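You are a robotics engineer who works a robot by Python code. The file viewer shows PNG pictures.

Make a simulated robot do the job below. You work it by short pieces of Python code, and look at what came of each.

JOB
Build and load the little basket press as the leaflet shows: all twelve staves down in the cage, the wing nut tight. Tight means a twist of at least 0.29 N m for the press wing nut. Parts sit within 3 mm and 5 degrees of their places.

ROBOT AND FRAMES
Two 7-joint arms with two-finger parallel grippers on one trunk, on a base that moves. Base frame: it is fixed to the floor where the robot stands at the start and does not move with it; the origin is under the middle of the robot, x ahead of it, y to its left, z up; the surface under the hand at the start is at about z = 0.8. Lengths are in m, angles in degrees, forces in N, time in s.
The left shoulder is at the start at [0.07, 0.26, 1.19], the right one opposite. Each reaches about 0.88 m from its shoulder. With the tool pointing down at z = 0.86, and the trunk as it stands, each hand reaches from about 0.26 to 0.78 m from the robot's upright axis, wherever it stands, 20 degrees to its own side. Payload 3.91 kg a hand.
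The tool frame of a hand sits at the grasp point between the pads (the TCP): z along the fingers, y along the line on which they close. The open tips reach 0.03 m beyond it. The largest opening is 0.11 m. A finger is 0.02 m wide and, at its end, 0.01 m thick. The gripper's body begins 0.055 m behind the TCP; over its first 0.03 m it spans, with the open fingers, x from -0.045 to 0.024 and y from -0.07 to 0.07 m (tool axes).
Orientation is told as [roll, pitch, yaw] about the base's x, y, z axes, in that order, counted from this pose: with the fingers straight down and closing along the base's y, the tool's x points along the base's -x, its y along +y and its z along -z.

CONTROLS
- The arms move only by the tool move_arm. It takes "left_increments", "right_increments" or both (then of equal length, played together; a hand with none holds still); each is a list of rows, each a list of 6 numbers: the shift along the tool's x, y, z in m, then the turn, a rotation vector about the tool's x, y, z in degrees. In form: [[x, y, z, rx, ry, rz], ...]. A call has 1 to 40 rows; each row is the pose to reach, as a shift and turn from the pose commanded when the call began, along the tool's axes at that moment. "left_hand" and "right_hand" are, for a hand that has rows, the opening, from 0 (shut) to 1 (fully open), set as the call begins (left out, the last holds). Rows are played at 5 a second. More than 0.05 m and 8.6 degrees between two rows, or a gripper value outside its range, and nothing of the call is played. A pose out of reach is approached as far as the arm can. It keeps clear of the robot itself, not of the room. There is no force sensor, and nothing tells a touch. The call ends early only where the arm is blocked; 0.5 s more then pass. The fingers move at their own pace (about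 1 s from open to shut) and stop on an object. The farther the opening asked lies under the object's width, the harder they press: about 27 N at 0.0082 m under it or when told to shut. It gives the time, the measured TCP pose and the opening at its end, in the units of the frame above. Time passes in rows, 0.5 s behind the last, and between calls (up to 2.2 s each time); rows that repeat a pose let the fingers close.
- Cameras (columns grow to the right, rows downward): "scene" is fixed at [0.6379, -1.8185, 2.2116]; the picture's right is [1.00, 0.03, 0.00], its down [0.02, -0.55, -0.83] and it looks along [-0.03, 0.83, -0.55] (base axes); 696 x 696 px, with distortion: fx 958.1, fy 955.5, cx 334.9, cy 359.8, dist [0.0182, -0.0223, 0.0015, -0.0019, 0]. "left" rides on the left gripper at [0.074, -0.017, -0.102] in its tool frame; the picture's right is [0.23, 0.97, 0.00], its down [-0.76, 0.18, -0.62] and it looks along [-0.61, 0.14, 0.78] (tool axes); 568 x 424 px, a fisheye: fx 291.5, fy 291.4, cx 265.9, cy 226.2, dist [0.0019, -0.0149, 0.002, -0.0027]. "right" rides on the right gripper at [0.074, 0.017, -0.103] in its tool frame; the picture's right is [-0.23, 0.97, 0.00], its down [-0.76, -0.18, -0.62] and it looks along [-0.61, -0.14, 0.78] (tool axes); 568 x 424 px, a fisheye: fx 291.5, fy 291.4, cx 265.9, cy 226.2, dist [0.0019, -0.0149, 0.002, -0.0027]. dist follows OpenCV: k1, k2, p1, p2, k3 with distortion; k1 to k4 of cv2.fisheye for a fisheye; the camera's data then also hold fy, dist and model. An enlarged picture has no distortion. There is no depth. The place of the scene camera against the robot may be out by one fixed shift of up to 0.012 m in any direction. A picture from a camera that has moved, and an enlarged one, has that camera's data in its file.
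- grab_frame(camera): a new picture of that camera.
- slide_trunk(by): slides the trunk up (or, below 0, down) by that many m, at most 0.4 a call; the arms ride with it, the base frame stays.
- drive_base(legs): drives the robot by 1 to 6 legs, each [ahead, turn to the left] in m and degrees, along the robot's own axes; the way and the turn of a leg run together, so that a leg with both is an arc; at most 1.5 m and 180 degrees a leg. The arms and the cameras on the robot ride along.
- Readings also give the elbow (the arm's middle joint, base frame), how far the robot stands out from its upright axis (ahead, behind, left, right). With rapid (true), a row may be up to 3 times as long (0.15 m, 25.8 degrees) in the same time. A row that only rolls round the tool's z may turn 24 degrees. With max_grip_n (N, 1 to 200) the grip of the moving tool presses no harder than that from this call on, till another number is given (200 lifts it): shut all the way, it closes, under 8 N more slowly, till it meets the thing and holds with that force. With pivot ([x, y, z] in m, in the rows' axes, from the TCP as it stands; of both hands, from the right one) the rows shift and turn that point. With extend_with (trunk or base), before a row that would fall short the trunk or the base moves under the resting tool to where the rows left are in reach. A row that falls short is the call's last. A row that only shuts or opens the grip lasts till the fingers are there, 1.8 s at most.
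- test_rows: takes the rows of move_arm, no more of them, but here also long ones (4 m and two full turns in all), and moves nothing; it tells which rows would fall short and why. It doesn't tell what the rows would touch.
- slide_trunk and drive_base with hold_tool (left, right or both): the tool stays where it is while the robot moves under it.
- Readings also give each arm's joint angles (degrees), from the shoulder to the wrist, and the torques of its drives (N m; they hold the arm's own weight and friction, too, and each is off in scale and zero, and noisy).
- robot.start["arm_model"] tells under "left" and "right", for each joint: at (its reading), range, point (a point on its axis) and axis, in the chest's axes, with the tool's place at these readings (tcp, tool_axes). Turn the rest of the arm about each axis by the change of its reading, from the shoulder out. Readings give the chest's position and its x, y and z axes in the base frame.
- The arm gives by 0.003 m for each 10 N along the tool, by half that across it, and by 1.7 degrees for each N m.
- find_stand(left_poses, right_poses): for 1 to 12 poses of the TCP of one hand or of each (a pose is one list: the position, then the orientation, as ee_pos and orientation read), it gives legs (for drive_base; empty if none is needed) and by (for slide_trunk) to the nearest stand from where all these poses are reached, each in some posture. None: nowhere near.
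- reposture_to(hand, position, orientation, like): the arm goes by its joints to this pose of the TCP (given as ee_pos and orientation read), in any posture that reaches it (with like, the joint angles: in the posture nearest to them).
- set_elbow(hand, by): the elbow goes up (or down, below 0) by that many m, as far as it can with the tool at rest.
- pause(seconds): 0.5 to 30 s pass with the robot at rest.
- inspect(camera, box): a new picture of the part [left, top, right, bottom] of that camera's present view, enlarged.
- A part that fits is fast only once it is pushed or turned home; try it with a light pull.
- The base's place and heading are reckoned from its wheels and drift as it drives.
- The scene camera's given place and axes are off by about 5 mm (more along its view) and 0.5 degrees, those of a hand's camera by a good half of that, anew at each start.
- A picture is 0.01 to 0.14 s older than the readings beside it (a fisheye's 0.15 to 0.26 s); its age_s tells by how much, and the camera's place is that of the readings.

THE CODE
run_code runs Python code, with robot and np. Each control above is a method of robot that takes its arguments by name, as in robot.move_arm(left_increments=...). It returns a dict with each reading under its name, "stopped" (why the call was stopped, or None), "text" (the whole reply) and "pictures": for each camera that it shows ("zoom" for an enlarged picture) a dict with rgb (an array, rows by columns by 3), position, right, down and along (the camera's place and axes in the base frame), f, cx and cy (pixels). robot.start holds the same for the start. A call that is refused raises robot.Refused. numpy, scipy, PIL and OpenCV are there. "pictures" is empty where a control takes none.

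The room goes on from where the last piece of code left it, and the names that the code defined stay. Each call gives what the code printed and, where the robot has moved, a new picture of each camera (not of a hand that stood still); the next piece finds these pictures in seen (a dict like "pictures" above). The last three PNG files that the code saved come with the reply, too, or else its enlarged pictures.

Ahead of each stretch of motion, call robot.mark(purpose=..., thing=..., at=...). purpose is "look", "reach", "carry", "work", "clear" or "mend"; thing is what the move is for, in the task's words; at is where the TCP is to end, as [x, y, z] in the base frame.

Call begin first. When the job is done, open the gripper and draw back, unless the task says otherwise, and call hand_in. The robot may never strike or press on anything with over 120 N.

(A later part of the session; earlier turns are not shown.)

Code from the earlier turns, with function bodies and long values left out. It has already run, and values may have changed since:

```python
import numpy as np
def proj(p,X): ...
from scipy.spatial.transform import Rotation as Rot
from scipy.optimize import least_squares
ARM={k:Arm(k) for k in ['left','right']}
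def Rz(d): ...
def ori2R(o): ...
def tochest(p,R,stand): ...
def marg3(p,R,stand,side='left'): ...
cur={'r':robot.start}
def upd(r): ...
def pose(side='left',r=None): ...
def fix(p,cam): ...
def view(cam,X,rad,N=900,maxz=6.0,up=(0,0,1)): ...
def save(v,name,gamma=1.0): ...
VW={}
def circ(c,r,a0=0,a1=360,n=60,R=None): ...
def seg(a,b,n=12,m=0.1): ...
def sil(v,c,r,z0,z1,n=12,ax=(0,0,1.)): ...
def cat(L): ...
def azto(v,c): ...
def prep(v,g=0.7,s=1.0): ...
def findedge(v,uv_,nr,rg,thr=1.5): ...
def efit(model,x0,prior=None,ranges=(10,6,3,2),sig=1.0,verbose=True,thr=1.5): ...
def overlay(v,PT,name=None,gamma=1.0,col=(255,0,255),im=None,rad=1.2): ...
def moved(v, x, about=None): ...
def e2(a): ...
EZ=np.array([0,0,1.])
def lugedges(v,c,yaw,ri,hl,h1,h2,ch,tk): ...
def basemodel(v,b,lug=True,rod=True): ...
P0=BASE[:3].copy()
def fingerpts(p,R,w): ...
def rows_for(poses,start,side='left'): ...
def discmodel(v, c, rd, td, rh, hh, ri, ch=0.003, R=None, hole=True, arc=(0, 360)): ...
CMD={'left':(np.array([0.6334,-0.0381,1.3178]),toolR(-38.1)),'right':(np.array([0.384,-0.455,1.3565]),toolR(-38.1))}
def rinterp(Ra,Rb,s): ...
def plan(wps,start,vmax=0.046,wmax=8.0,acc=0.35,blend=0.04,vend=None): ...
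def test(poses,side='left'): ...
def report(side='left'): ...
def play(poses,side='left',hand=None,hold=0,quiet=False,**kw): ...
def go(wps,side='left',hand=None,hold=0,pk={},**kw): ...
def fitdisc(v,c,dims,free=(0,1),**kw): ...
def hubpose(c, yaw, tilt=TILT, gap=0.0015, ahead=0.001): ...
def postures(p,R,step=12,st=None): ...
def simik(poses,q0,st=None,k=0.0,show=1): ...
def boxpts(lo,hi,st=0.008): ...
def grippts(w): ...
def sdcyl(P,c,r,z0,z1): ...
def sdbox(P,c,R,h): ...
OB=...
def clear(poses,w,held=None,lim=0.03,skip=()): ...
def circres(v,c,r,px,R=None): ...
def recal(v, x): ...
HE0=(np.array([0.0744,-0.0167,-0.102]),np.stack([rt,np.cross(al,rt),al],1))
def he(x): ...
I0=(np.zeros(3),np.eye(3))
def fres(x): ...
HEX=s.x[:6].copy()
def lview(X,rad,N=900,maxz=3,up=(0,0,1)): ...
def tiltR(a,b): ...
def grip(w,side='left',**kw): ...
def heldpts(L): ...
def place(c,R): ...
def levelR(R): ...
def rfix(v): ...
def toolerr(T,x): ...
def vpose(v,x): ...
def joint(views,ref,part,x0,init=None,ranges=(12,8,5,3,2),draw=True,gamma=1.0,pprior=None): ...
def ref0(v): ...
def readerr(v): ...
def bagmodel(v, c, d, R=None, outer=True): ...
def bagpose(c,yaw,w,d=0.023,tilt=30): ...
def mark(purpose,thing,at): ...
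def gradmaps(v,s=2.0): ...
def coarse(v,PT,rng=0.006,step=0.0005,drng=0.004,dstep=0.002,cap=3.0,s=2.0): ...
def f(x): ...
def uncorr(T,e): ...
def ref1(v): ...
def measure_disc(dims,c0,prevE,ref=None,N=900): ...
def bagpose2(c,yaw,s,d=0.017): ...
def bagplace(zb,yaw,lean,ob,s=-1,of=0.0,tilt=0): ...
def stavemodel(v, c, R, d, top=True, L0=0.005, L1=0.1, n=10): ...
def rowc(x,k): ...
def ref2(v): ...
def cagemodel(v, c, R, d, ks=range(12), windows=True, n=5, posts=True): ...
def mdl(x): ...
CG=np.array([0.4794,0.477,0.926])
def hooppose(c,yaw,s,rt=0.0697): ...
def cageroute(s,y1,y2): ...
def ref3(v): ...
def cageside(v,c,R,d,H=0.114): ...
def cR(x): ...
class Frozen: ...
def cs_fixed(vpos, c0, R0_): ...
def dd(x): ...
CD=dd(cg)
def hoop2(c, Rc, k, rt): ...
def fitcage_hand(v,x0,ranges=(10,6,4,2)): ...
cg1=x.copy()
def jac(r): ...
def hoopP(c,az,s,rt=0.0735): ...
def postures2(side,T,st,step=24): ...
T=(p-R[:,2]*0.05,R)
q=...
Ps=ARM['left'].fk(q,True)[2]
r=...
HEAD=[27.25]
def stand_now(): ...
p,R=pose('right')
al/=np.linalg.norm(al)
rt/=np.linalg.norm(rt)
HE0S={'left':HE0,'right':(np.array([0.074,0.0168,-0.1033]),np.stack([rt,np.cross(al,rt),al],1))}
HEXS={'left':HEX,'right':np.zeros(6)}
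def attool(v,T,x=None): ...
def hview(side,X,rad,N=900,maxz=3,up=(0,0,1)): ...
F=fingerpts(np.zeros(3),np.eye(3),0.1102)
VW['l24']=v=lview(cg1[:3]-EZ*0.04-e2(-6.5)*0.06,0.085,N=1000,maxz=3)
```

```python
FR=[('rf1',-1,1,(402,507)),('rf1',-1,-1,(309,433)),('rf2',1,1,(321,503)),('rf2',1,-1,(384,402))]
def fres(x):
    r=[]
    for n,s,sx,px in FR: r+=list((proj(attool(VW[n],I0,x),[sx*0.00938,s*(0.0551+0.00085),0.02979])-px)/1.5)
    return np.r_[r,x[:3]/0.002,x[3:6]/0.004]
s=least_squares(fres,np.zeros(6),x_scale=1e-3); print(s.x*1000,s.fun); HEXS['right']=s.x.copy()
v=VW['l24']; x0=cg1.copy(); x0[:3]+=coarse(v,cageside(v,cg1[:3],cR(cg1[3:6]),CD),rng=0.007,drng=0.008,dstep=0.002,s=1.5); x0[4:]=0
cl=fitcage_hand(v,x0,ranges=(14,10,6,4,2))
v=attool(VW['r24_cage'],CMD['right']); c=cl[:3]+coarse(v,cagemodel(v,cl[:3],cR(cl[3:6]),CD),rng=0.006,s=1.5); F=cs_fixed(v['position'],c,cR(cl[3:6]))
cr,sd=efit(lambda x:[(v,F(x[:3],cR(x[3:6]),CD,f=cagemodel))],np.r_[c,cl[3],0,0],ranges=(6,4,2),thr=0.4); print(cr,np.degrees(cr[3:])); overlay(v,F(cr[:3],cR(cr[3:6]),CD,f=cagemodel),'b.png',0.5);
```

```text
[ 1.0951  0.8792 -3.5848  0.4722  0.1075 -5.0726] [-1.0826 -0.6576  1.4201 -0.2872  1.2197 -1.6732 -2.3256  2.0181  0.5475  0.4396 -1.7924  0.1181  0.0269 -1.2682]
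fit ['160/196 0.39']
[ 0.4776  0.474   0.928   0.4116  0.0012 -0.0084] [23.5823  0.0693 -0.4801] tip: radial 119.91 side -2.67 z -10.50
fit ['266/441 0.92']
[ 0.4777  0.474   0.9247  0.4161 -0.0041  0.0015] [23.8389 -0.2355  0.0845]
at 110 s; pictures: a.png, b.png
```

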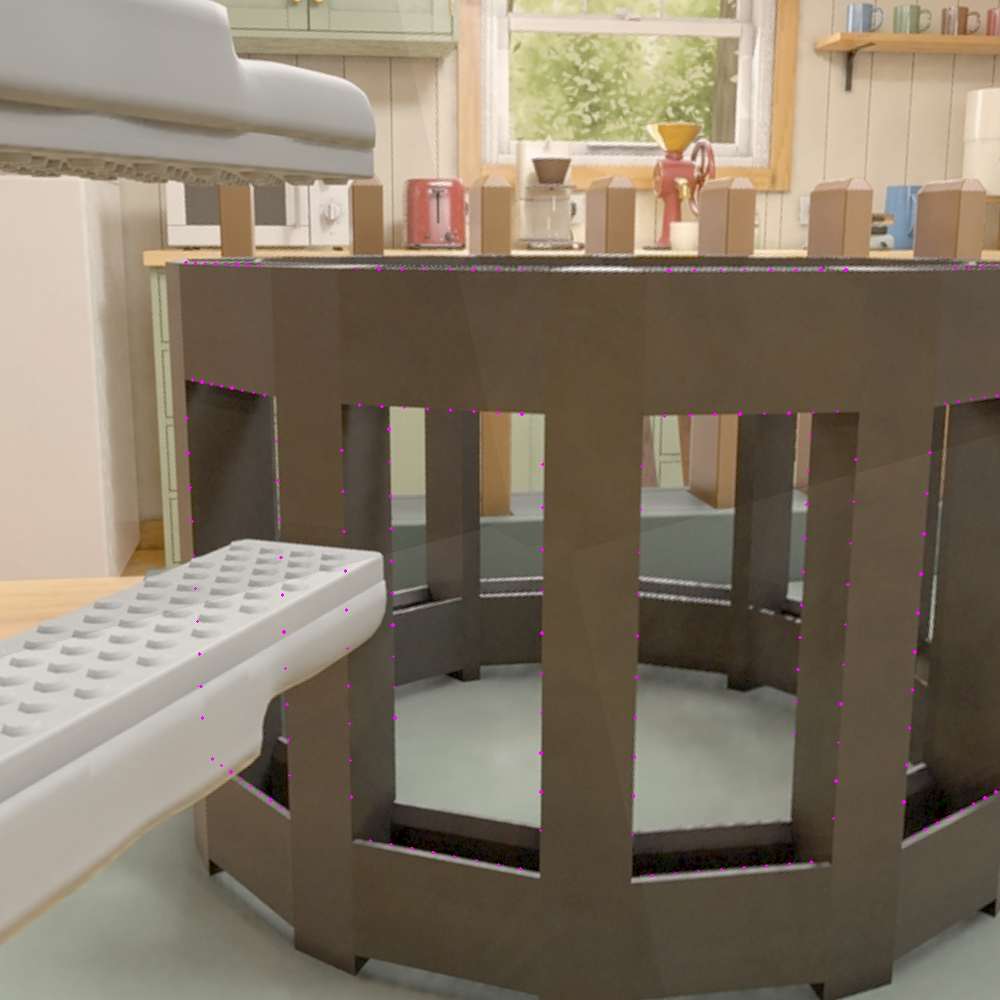

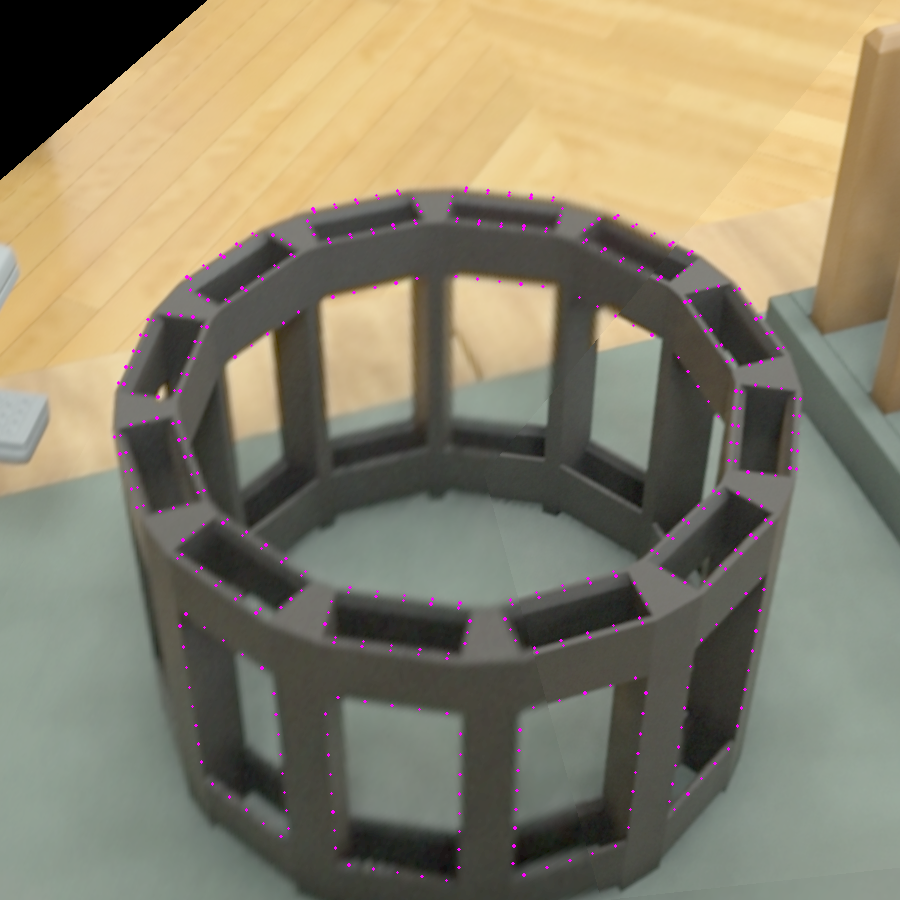

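```python
CG=np.array([0.4777,0.474,0.9265]); CYAW=23.7
OB['cage']=lambda P:sdcyl(P,CG,0.089,0.8,0.927); OB['washer']=lambda P:sdcyl(P,[0.497,0.075],0.023,0.8,0.826)
def armclear(side,poses,q0=None,lim=0.06):
    A=ARM[side]; q=np.radians(q0 if q0 is not None else cur['r'][side+'_joint angles']); st=stand_now(); res={}
    for i,T in enumerate(poses):
        q,e=A.ik(*tochest(*T,st),q); Ps=A.fk(q,True)[2]@Rz(st[2]).T+[0,0,st[3]]
        for nm,a,b,r in (('upper',Ps[1],Ps[3],0.055),('elbow',Ps[3],Ps[3]+1e-4,0.075),('fore',Ps[3],Ps[4],0.045),('wrist',Ps[4],Ps[5],0.06)):
            P=seg(a,b,12,0)[0]
            for on,f in OB.items():
                d=f(P).min()-r
                if d<lim and d<res.get((nm,on),(9,))[0]: res[(nm,on)]=(d,i)
    print('arm:',{'%s-%s'%k:(round(d*1000),i) for k,(d,i) in res.items()},np.round(np.degrees(q)),'elbow',np.round(Ps[3],3))
_grippts=grippts
def clearR(poses,w,**k):
    global grippts
    def gp(w):
        G=_grippts(w); G['cam']=G['cam']*[1,-1,1]; return G
    grippts=gp
    try: clear(poses,w,**k)
    finally: grippts=_grippts
AZL,AZR=CYAW+120,CYAW-90
gL=hoopP(CG,AZL,-1,0.0715); gR=hoopP(CG,AZR,1,0.0715)
preL=hoopP(CG,AZL,-1,0.105); preR=hoopP(CG,AZR,1,0.105)
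pathL=plan([hoopP(CG,AZL+12,-1,0.125),hoopP(CG,AZL,-1,0.12),preL+(0.01,)],CMD['left'],blend=[0.03,0.01,0],vmax=0.02)
pathR=plan([(preR[0]+e2(AZR)*0.04+[0,0,0.05],rinterp(CMD['right'][1],preR[1],0.8)),hoopP(CG,AZR,1,0.125),preR+(0.01,)],CMD['right'],blend=[0.05,0.012,0])
print(len(pathL),len(pathR)); clear(pathL+[gL],0.042); clearR(pathR+[gR],0.06); armclear('left',pathL+[gL]); armclear('right',pathR+[gR])
print(test(pathL+[gL]),test(pathR+[gR],'right'))
```

```text
11 16
clear: {'finger-cage': (np.float64(-17.5), 11)} of 12
clear: {'body-nut': (np.float64(22.5), 14), 'finger-cage': (np.float64(-17.5), 16)} of 17
arm: {'wrist-table': (45, 0)} [ 32.  52. -36.  86. -28.  38. 139.] elbow [-0.052  0.589  0.964]
arm: {'upper-rod': (33, 10), 'elbow-rod': (13, 10), 'elbow-stack': (-12, 12), 'fore-rod': (43, 10), 'upper-stack': (8, 12), 'fore-stack': (18, 12), 'wrist-block': (24, 14), 'elbow-tray': (55, 14), 'wrist-table': (46, 16), 'wrist-nut': (25, 16), 'fore-block': (54, 16)} [ 63.  10. -80.  59. -11.  38. 148.] elbow [ 0.5   -0.078  0.993]
every row is in reach every row is in reach
at 110 s; pictures: scene
```

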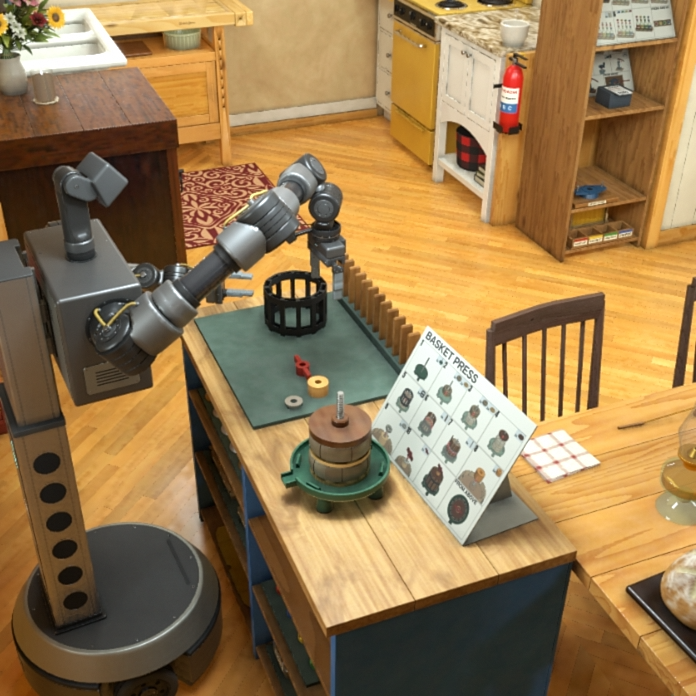

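```python
p0,R0_=CMD['right']
for rt,via in [(0.099,(0.0,0.14,0.7)),(0.099,(-0.02,0.16,0.85)),(0.097,(-0.03,0.17,1.0))]:
    preR=hoopP(CG,AZR,1,rt)
    pathR=plan([(preR[0]+e2(AZR)*via[0]+[0,0,via[1]],rinterp(R0_,preR[1],via[2])),(preR[0]+[0,0,0.05],preR[1]),preR+(0.012,)],CMD['right'],blend=[0.06,0.02,0])
    print(rt,via,len(pathR)); clearR(pathR,0.05); armclear('right',pathR); print(test(pathR+[gR],'right'))
    for T in (preR,gR): postures2('right',T,stand_now(),24)
```

```text
0.099 (0.0, 0.14, 0.7) 18
clear: {'finger-cage': (np.float64(10.0), 15), 'body-nut': (np.float64(22.5), 17)} of 18
arm: {'elbow-rod': (40, 11), 'elbow-stack': (3, 13), 'upper-rod': (60, 11), 'upper-stack': (23, 13), 'fore-stack': (33, 13), 'wrist-block': (25, 17), 'wrist-nut': (33, 17), 'elbow-tray': (57, 17), 'wrist-table': (46, 17), 'fore-block': (56, 17)} [ 62.  14. -79.  62. -12.  38. 147.] elbow [ 0.507 -0.102  0.991]
every row is in reach
     [ 53   4 -35  50 -60  24 109] elbow [ 0.47 -0.06  0.95]
     [ 57  11 -59  59 -36  34 129] elbow [ 0.49 -0.09  0.97]
     [ 62  14 -79  62 -12  38 147] elbow [ 0.51 -0.1   0.99]
     [ 69  14 -98  62  12  38 165] elbow [ 0.52 -0.1   1.02]
     [  79    4 -142   50   60   24 -157] elbow [ 0.51 -0.04  1.06]
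     [ 54   0 -35  45 -60  23 106] elbow [ 0.46 -0.03  0.96]
     [ 57   7 -59  55 -36  34 128] elbow [ 0.48 -0.07  0.97]
     [ 63  10 -79  59 -12  38 147] elbow [ 0.5  -0.08  0.99]
     [ 69  10 -98  59  12  38 165] elbow [ 0.51 -0.07  1.02]
     [  77    0 -142   45   60   23 -155] elbow [ 0.5  -0.02  1.05]
0.099 (-0.02, 0.16, 0.85) 19
clear: {'finger-cage': (np.float64(9.8), 14), 'body-nut': (np.float64(22.5), 18)} of 19
arm: {'elbow-rod': (45, 11), 'elbow-stack': (3, 14), 'upper-stack': (23, 14), 'fore-stack': (33, 14), 'wrist-block': (25, 18), 'wrist-nut': (33, 18), 'elbow-tray': (57, 18), 'wrist-table': (46, 18), 'fore-block': (56, 18)} [ 62.  14. -79.  62. -12.  38. 147.] elbow [ 0.507 -0.102  0.991]
every row is in reach
     [ 53   4 -35  50 -60  24 109] elbow [ 0.47 -0.06  0.95]
     [ 57  11 -59  59 -36  34 129] elbow [ 0.49 -0.09  0.97]
     [ 62  14 -79  62 -12  38 147] elbow [ 0.51 -0.1   0.99]
     [ 69  14 -98  62  12  38 165] elbow [ 0.52 -0.1   1.02]
     [  79    4 -142   50   60   24 -157] elbow [ 0.51 -0.04  1.06]
     [ 54   0 -35  45 -60  23 106] elbow [ 0.46 -0.03  0.96]
     [ 57   7 -59  55 -36  34 128] elbow [ 0.48 -0.07  0.97]
     [ 63  10 -79  59 -12  38 147] elbow [ 0.5  -0.08  0.99]
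     [ 69  10 -98  59  12  38 165] elbow [ 0.51 -0.07  1.02]
     [  77    0 -142   45   60   23 -155] elbow [ 0.5  -0.02  1.05]
0.097 (-0.03, 0.17, 1.0) 20
clear: {'finger-cage': (np.float64(7.4), 15), 'body-nut': (np.float64(22.5), 19)} of 20
arm: {'elbow-rod': (48, 11), 'elbow-stack': (4, 15), 'upper-stack': (24, 15), 'fore-stack': (34, 15), 'wrist-block': (25, 19), 'wrist-nut': (33, 19), 'elbow-tray': (57, 19), 'wrist-table': (46, 19), 'fore-block': (56, 19)} [ 62.  14. -79.  62. -12.  38. 147.] elbow [ 0.507 -0.101  0.992]
every row is in reach
     [ 53   3 -35  49 -60  24 109] elbow [ 0.47 -0.06  0.95]
     [ 57  10 -59  58 -36  34 129] elbow [ 0.49 -0.09  0.97]
     [ 62  14 -79  62 -12  38 147] elbow [ 0.51 -0.1   0.99]
     [ 69  14 -98  62  12  38 165] elbow [ 0.52 -0.1   1.02]
     [  78    4 -142   49   60   24 -157] elbow [ 0.51 -0.04  1.06]
     [ 54   0 -35  45 -60  23 106] elbow [ 0.46 -0.03  0.96]
     [ 57   7 -59  55 -36  34 128] elbow [ 0.48 -0.07  0.97]
     [ 63  10 -79  59 -12  38 147] elbow [ 0.5  -0.08  0.99]
     [ 69  10 -98  59  12  38 165] elbow [ 0.51 -0.07  1.02]
     [  77    0 -142   45   60   23 -155] elbow [ 0.5  -0.02  1.05]
at 110 s; pictures: scene
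```

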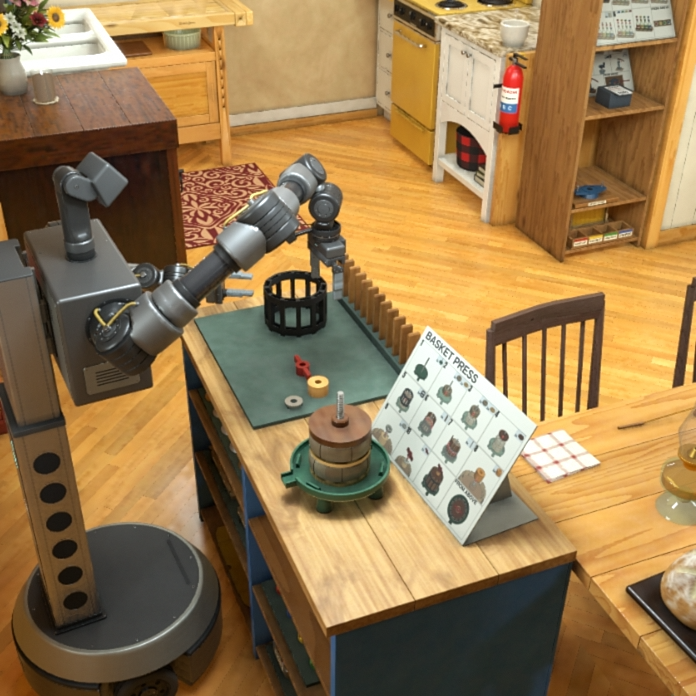

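```python
st=stand_now(); A=ARM['right']; pp,RR,Ps,As=A.fk(np.radians(cur['r']['right_joint angles']),True); Ps=Ps@Rz(st[2]).T+[0,0,st[3]]; As=As@Rz(st[2]).T
def frame(a): 
    b=np.cross(a,[0.3,0.5,0.8]); b/=np.linalg.norm(b); return np.stack([b,np.cross(a,b),a],1)
v=view('scene',Ps[3]+[0.02,0,-0.03],0.2,N=900)
el=np.array(cur['r']['right_elbow']); print(Ps[3],el,As[3])
overlay(v,cat([circ(el+As[3]*s,0.045,n=50,R=frame(As[3])) for s in (-0.055,0,0.055)]+[seg(Ps[1],Ps[3],40,0),seg(Ps[3],Ps[4],30,0),seg(Ps[4],Ps[5],10,0)]),'a.png');
```

```text
[ 0.464  -0.0634  1.3735] [ 0.465  -0.0642  1.3749] [-0.6422  0.1547  0.7508]
at 110 s; pictures: a.png
```

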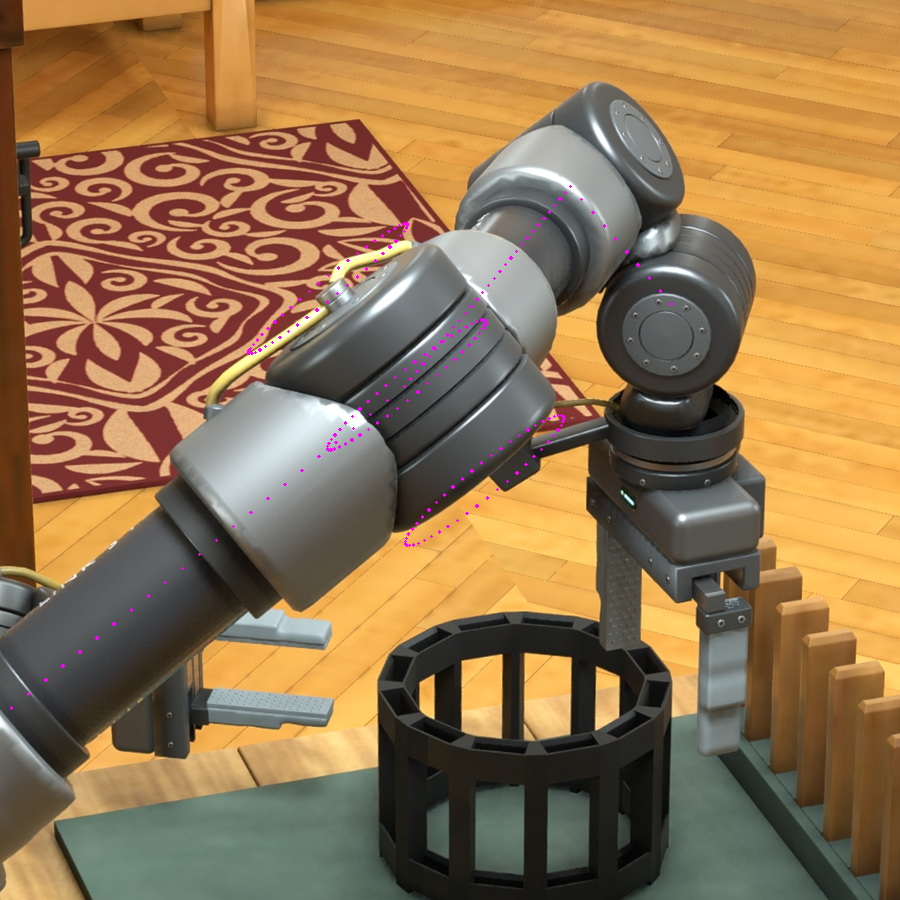

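```python
def play2(PL_,PR_,hl=None,hr=None,hold=0,**kw):
    n=max(len(PL_),len(PR_))+hold; PL_=list(PL_)+[PL_[-1]]*(n-len(PL_)); PR_=list(PR_)+[PR_[-1]]*(n-len(PR_))
    a=dict(left_increments=rows_for(PL_,CMD['left']),right_increments=rows_for(PR_,CMD['right']))
    if hl is not None: a['left_hand']=hl
    if hr is not None: a['right_hand']=hr
    r=upd(robot.move_arm(**a,**kw)); CMD['left']=PL_[-1]; CMD['right']=PR_[-1]; report('left'); report('right')
    if r['stopped']: print(r['text']); raise RuntimeError(r['stopped'])
    return r
preR=hoopP(CG,AZR,1,0.100); preL=hoopP(CG,AZL,-1,0.100)
pathR=plan([(preR[0]+e2(AZR)*-0.02+[0,0,0.16],rinterp(R0_,preR[1],0.85)),(preR[0]+[0,0,0.05],preR[1]),preR+(0.012,)],CMD['right'],blend=[0.06,0.02,0])
pathL=plan([hoopP(CG,AZL+12,-1,0.12),hoopP(CG,AZL,-1,0.113),preL+(0.008,)],CMD['left'],blend=[0.03,0.008,0],vmax=0.012)
print(len(pathL),len(pathR)); clear(pathL,0.042)
mark('reach','cage',gR[0]); r=play2(pathL,pathR,hr=0.38); print(r['right_elbow'])
def fitcage(side,x0,az,name,rng=0.005):
    v=hview(side,x0[:3]-EZ*0.04+e2(az)*0.06,0.08,N=1000,maxz=3)
    c=x0[:3]+coarse(v,cageside(v,x0[:3],cR(x0[3:6]),CD),rng=rng,drng=rng,dstep=0.00125,s=1.5); F=cs_fixed(v['position'],c,cR(x0[3:6]))
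    x,sd=efit(lambda x:[(v,F(x[:3],cR(x[3:6]),CD))],np.r_[c,x0[3:6]],ranges=(12,8,5,3,2),thr=0.4); overlay(v,F(x[:3],cR(x[3:6]),CD),name,0.5)
    p,R=v['cmd']; k=round((az-np.degrees(x[3]))/30)*30; q=cR(x[3:6]).T@(p+R@[0,0,0.03]-x[:3]); print(side,x[:3],np.degrees(x[3:6]),'tip: radial %.2f side %.2f z %.2f'%(q@e2(k)*1000,q@e2(k+90)*1000,q[2]*1000)); return x
x0=np.r_[CG,np.radians(CYAW),0,0]
cl=fitcage('left',x0,AZL,'a.png'); cr=fitcage('right',x0,AZR,'b.png')
```

```text
17 19
clear: {'finger-cage': (np.float64(11.0), 16)} of 17
t 114.6 stopped None pos [0.3709 0.5495 0.9169] err mm [-2.  -1.5  0.4] rot [-0.22  0.04 -0.2 ] w 0.0421
   q [29.7, 55.0, -34.0, 85.9, -28.5, 41.0, 139.0] tau [14.41, 15.48, 8.3, 4.8, 1.76, 0.8, -0.03] chest [0.0006, -0.0003, 1.1599]
t 114.6 stopped None pos [0.5292 0.3545 0.9152] err mm [-0.8 -0.5 -1.3] rot [-0.36  0.06  0.1 ] w 0.0423
   q [60.7, 13.8, -73.3, 62.4, -18.8, 37.1, 142.3] tau [24.08, -0.66, 7.33, 4.03, 1.44, 0.53, -0.02] chest [0.0006, -0.0003, 1.1599]
[0.5033, -0.1053, 0.9829]
fit ['145/196 0.38']
left [0.4784 0.4741 0.9268] [23.7846  0.2021 -0.3634] tip: radial 100.48 side 0.43 z -10.00
fit ['140/196 0.61']
right [0.478  0.4741 0.9294] [23.9813  1.1187  0.0872] tip: radial 100.15 side -0.87 z -11.08
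at 115 s; pictures: scene, right, left, a.png, b.png
```

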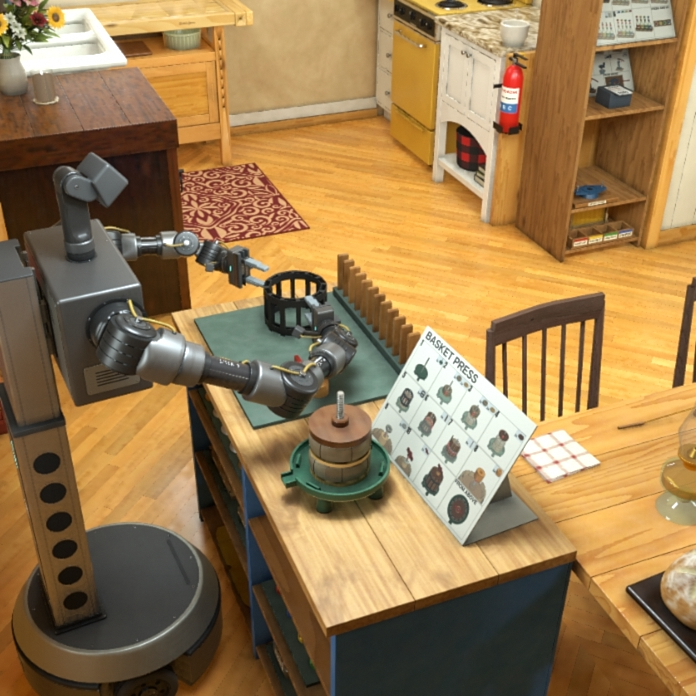

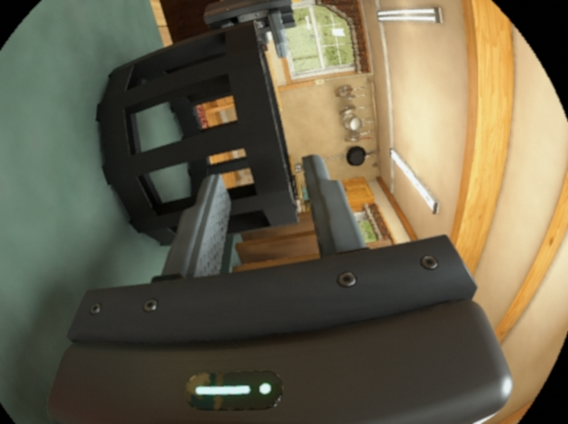

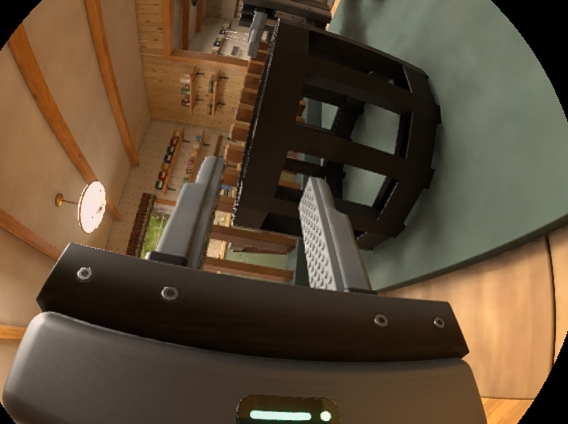

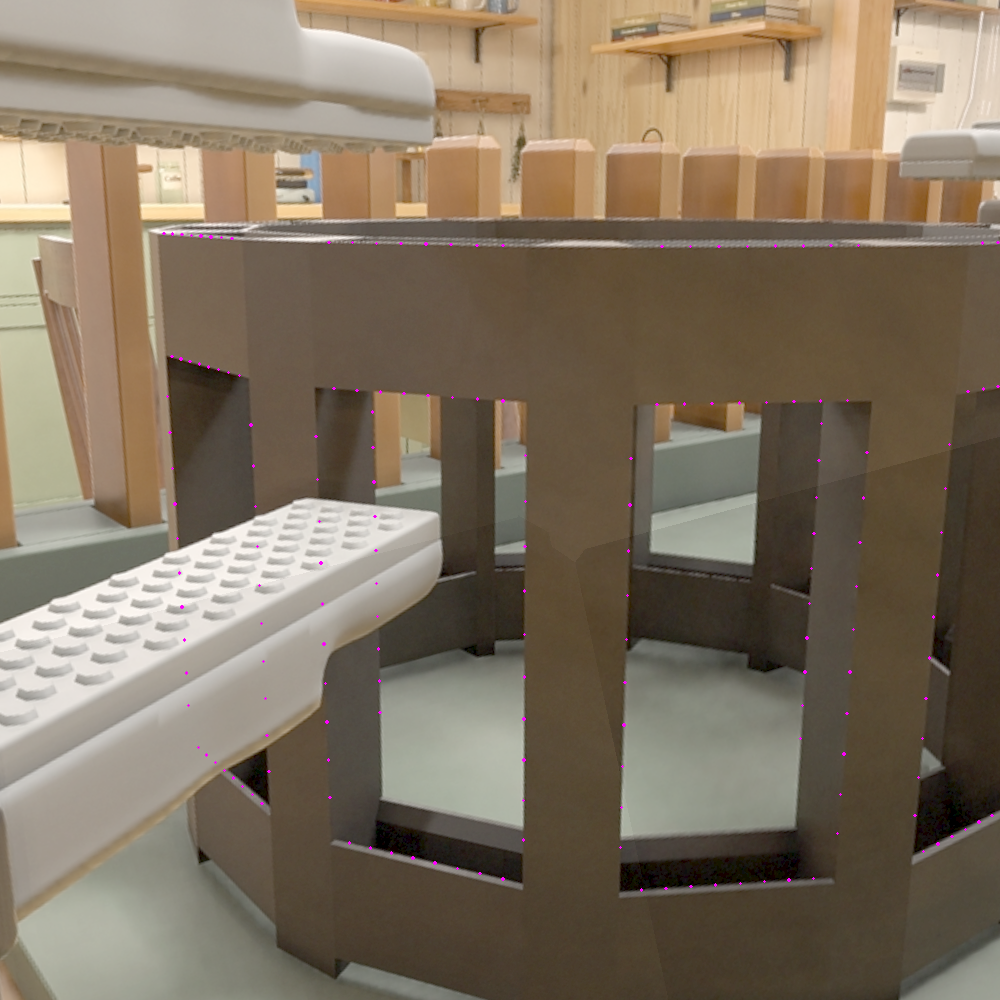

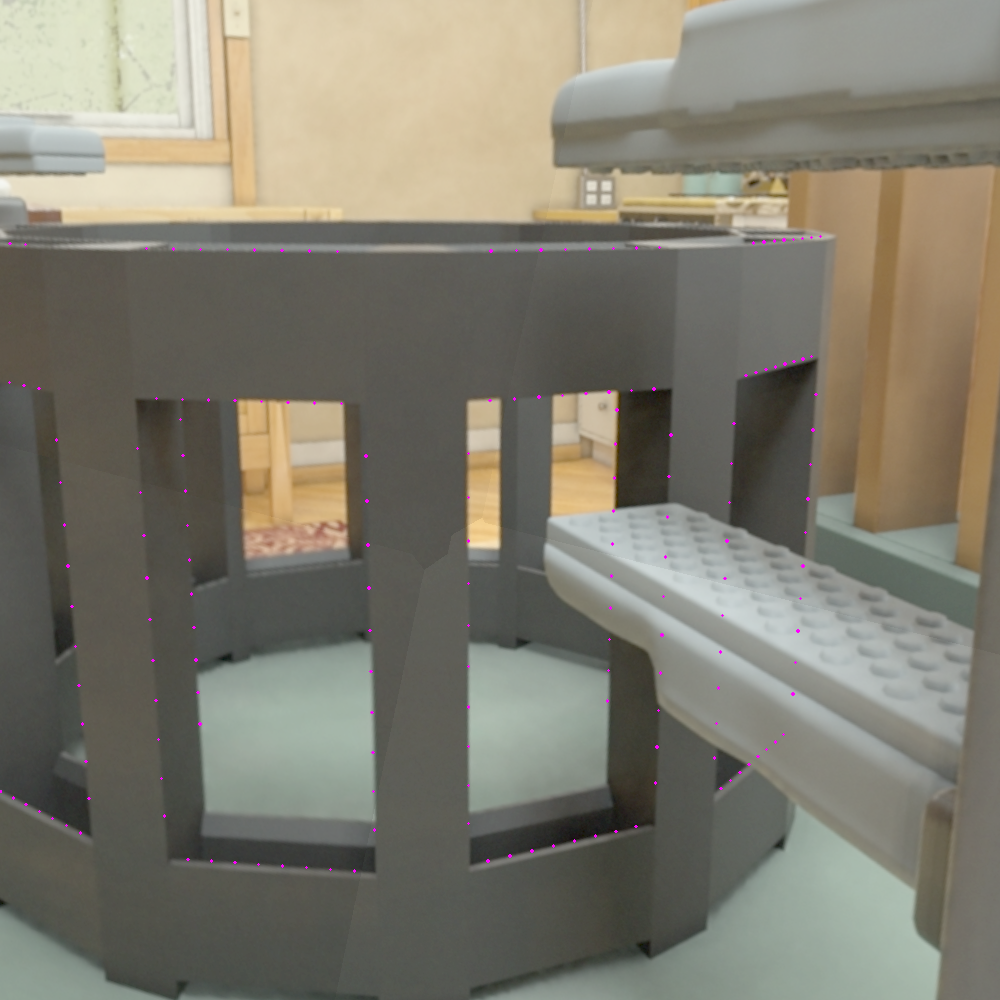

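```python
pl,Rl=CMD['left']; pr,Rr=CMD['right']
TL=(pl-e2(AZL)*0.0295-e2(AZL+90)*0.0004,tiltR(0.0026,-0.004)@Rl); TR=(pr-e2(AZR)*0.0291+e2(AZR+90)*0.0009+EZ*0.001,tiltR(0.0105,0.0005)@Rr)
play2(plan([TL],CMD['left'],vmax=0.01),plan([TR],CMD['right'],vmax=0.01))
cl=fitcage('left',cl,AZL,'a.png',0.003); cr=fitcage('right',cr,AZR,'b.png',0.003)
VW['s25']=view('scene',CG+[0,0,-0.02],0.125,N=900); save(VW['s25'],'c.png',0.5)
```

```text
t 115.9 stopped None pos [0.3952 0.5333 0.9164] err mm [-1.7 -0.5 -0.1] rot [ 0.17 -0.01 -0.1 ] w 0.0421
   q [32.0, 51.9, -35.3, 85.7, -29.1, 37.8, 138.0] tau [15.94, 13.29, 7.67, 4.48, 1.6, 0.8, -0.08] chest [0.0007, -0.0003, 1.1599]
t 115.9 stopped None pos [0.5183 0.3822 0.9175] err mm [-0.8  0.2  0. ] rot [0.12 0.07 0.  ] w 0.0423
   q [60.8, 9.5, -73.1, 58.3, -18.3, 37.2, 141.3] tau [22.96, -2.21, 7.36, 3.74, 1.41, 0.41, -0.03] chest [0.0007, -0.0003, 1.1599]
fit ['146/196 0.46']
left [0.4787 0.4746 0.9279] [23.7848 -0.2678 -0.5279] tip: radial 71.09 side 0.61 z -10.66
fit ['131/196 0.56']
right [0.4788 0.4742 0.9288] [23.9139  0.8106  0.0743] tip: radial 70.80 side -0.45 z -10.03
at 116 s; pictures: scene, right, left, a.png, b.png, c.png
```

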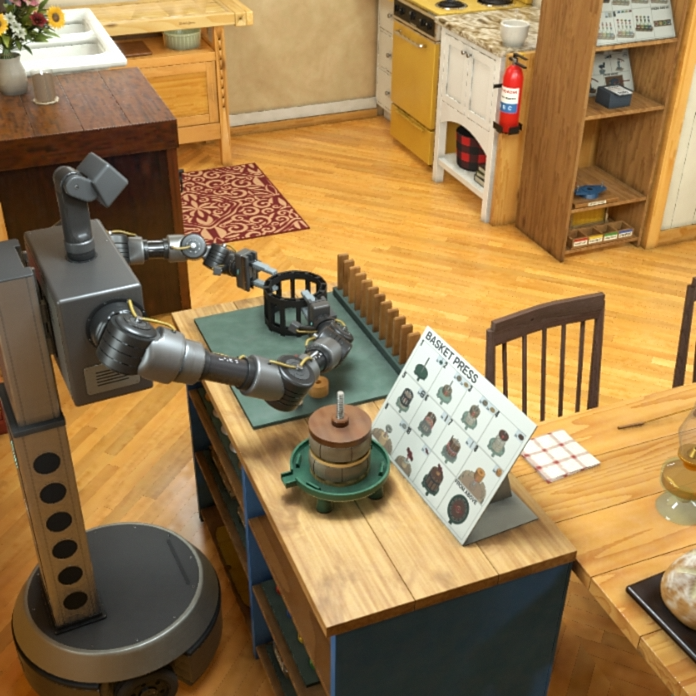

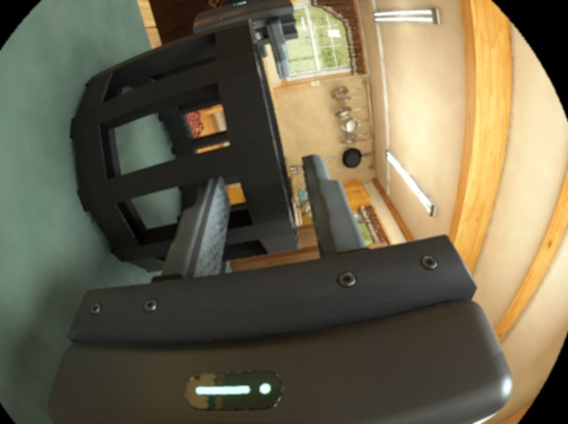

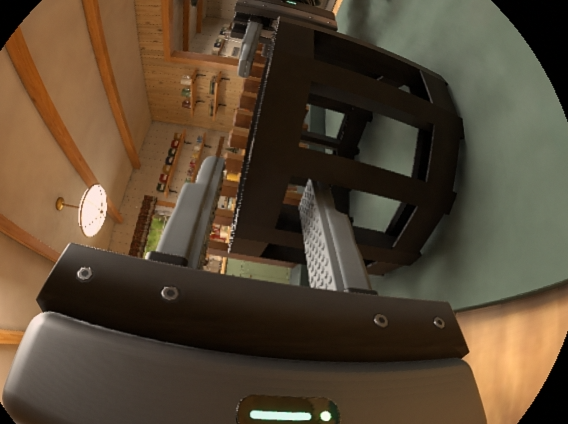

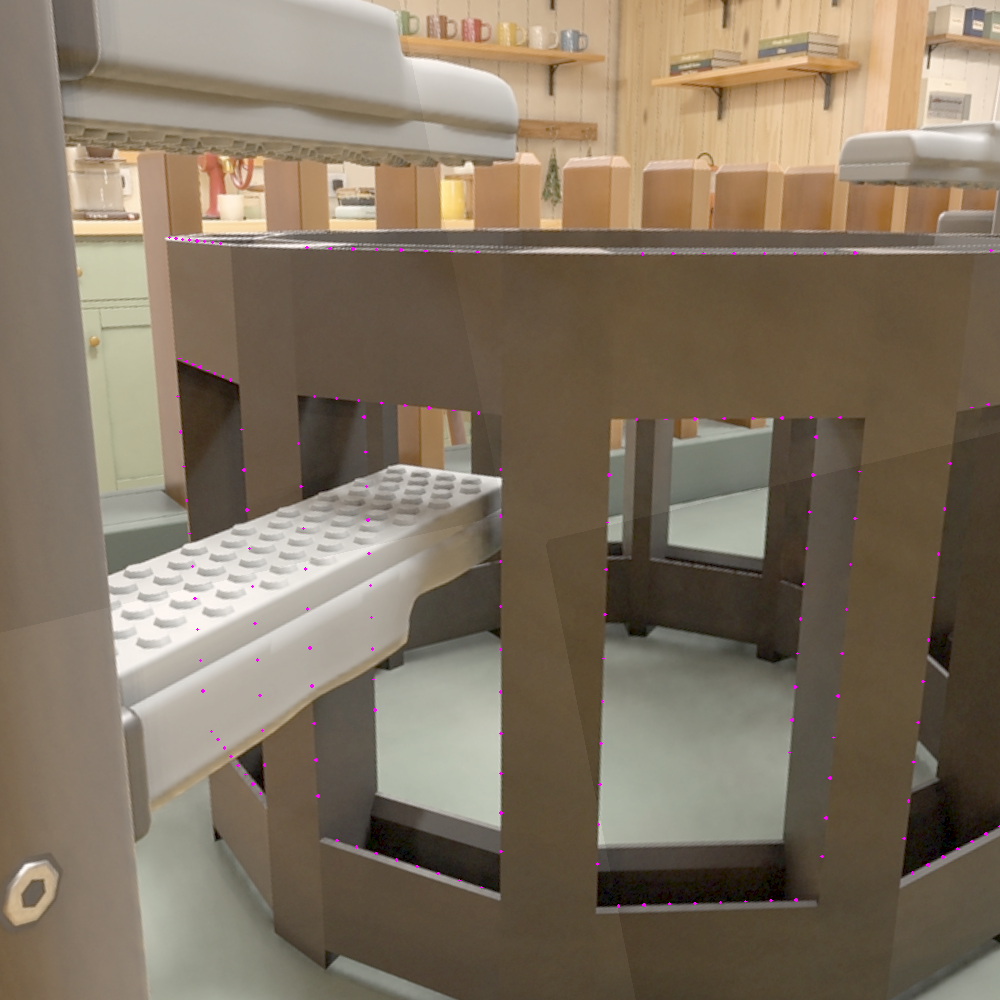

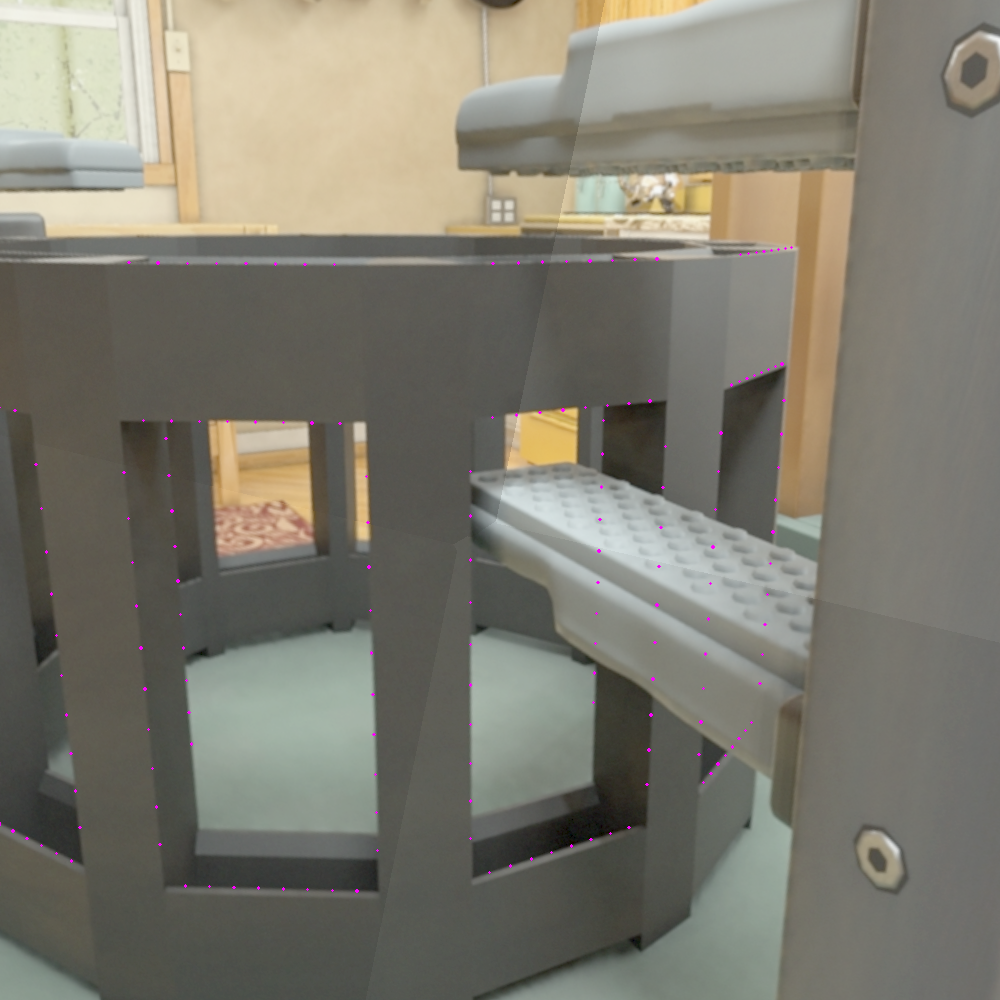

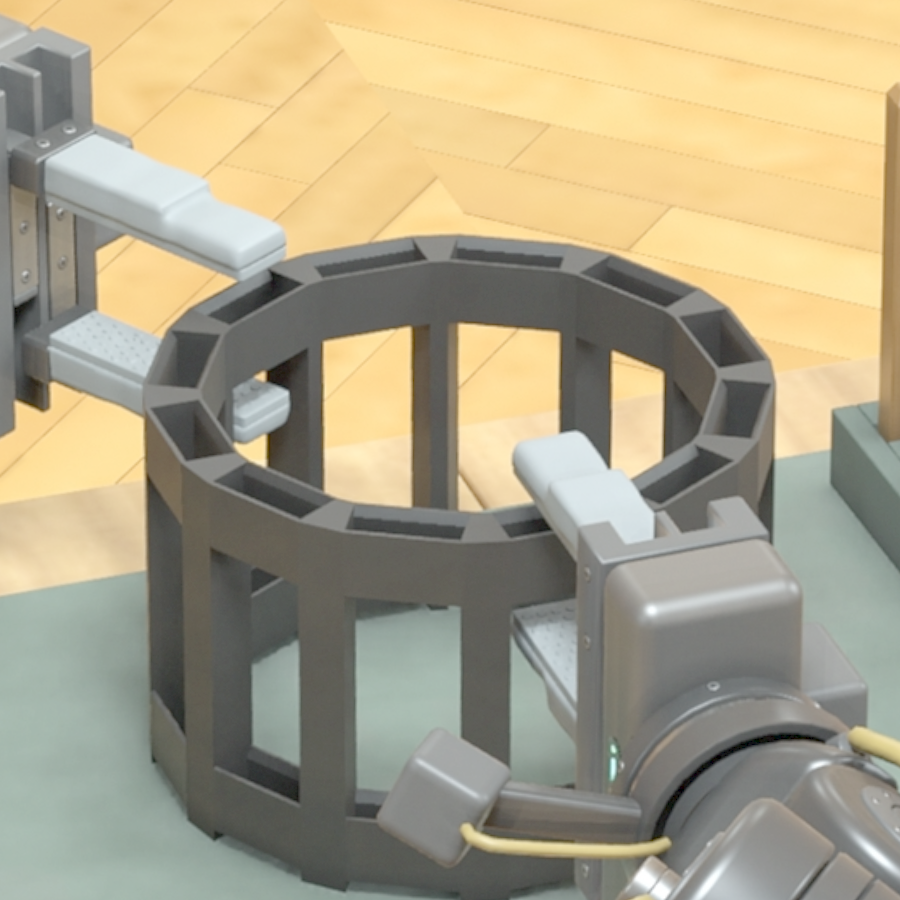

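```python
play2([CMD['left']],[CMD['right']],hl=0.0,hr=0.0)
def trunk(by):
    z0=cur['r']['chest position'][2]; r=upd(robot.slide_trunk(by=by))
    for s in CMD: CMD[s]=(CMD[s][0]+[0,0,by],CMD[s][1])
    report('left'); report('right'); assert not r['stopped'],r['text']
mark('carry','cage',hoopP(P0+EZ*0.114,AZR-60.6,1)[0]); trunk(0.025)
cl2=fitcage('left',cl+[0,0,0.025,0,0,0],AZL,'a.png',0.003); cr2=fitcage('right',cr+[0,0,0.025,0,0,0],AZR,'b.png',0.003)
vs=view('scene',CG+[0,0,0.0],0.125,N=900); c=CG+[0,0.002,0.024]; c=c+coarse(vs,cagemodel(vs,c,Rz(CYAW),CD),rng=0.004,drng=0,s=1.5); F=cs_fixed(vs['position'],c,Rz(CYAW))
x,sd=efit(lambda x:[(vs,F(x[:3],cR(x[3:6]),CD,f=cagemodel))],np.r_[c,np.radians(CYAW),0,0],prior=lambda x:[(x[1]-0.476)/0.0003],ranges=(6,4,2),thr=0.5); print(x[:3],np.degrees(x[3:])); overlay(vs,cagemodel(vs,x[:3],cR(x[3:6]),CD),'c.png',0.5);
```

```text
t 116.7 stopped None pos [0.3953 0.5338 0.918 ] err mm [-1.6 -0.   1.5] rot [ 0.07  0.19 -0.1 ] w 0.0201
   q [32.0, 51.9, -35.2, 85.8, -29.1, 37.7, 138.2] tau [14.59, 13.84, 7.48, 5.18, 1.38, 0.65, -0.1] chest [0.0005, -0.0003, 1.1599]
t 116.7 stopped None pos [0.5186 0.3824 0.9172] err mm [-0.5  0.4 -0.3] rot [-0.15 -0.05  0.  ] w 0.0197
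   q [61.0, 9.5, -73.2, 58.2, -18.5, 37.1, 141.4] tau [24.16, -1.9, 6.05, 4.33, 1.41, 0.44, -0.04] chest [0.0005, -0.0003, 1.1599]
t 117.8 stopped None pos [0.3979 0.5358 0.9386] err mm [ 1.   2.  -2.9] rot [-0.09  0.31 -0.1 ] w 0.02
   q [32.3, 52.2, -35.7, 86.1, -28.7, 37.7, 138.8] tau [18.19, 14.92, 9.42, 5.86, 2.38, 1.21, -0.13] chest [0.0021, 0.0013, 1.1825]
t 117.8 stopped None pos [0.5197 0.3838 0.939 ] err mm [ 0.6  1.8 -3.5] rot [-0.69 -0.07 -0.1 ] w 0.0197
   q [61.8, 9.9, -75.2, 59.0, -16.2, 36.9, 143.6] tau [26.85, -2.71, 10.16, 5.14, 3.17, 1.56, -0.16] chest [0.0021, 0.0013, 1.1825]
fit ['114/152 0.36']
left [0.4782 0.4748 0.953 ] [23.832  -0.2783 -1.0698] tip: radial 70.59 side 0.44 z -10.18
fit ['138/196 0.58']
right [0.4783 0.4735 0.9546] [24.0862  1.4689  0.1644] tip: radial 70.46 side -0.00 z -10.03
fit ['314/436 0.64']
[0.481  0.4762 0.9498] [23.8037 -0.3172 -0.0045]
at 118 s; pictures: scene, right, left, a.png, b.png, c.png
```

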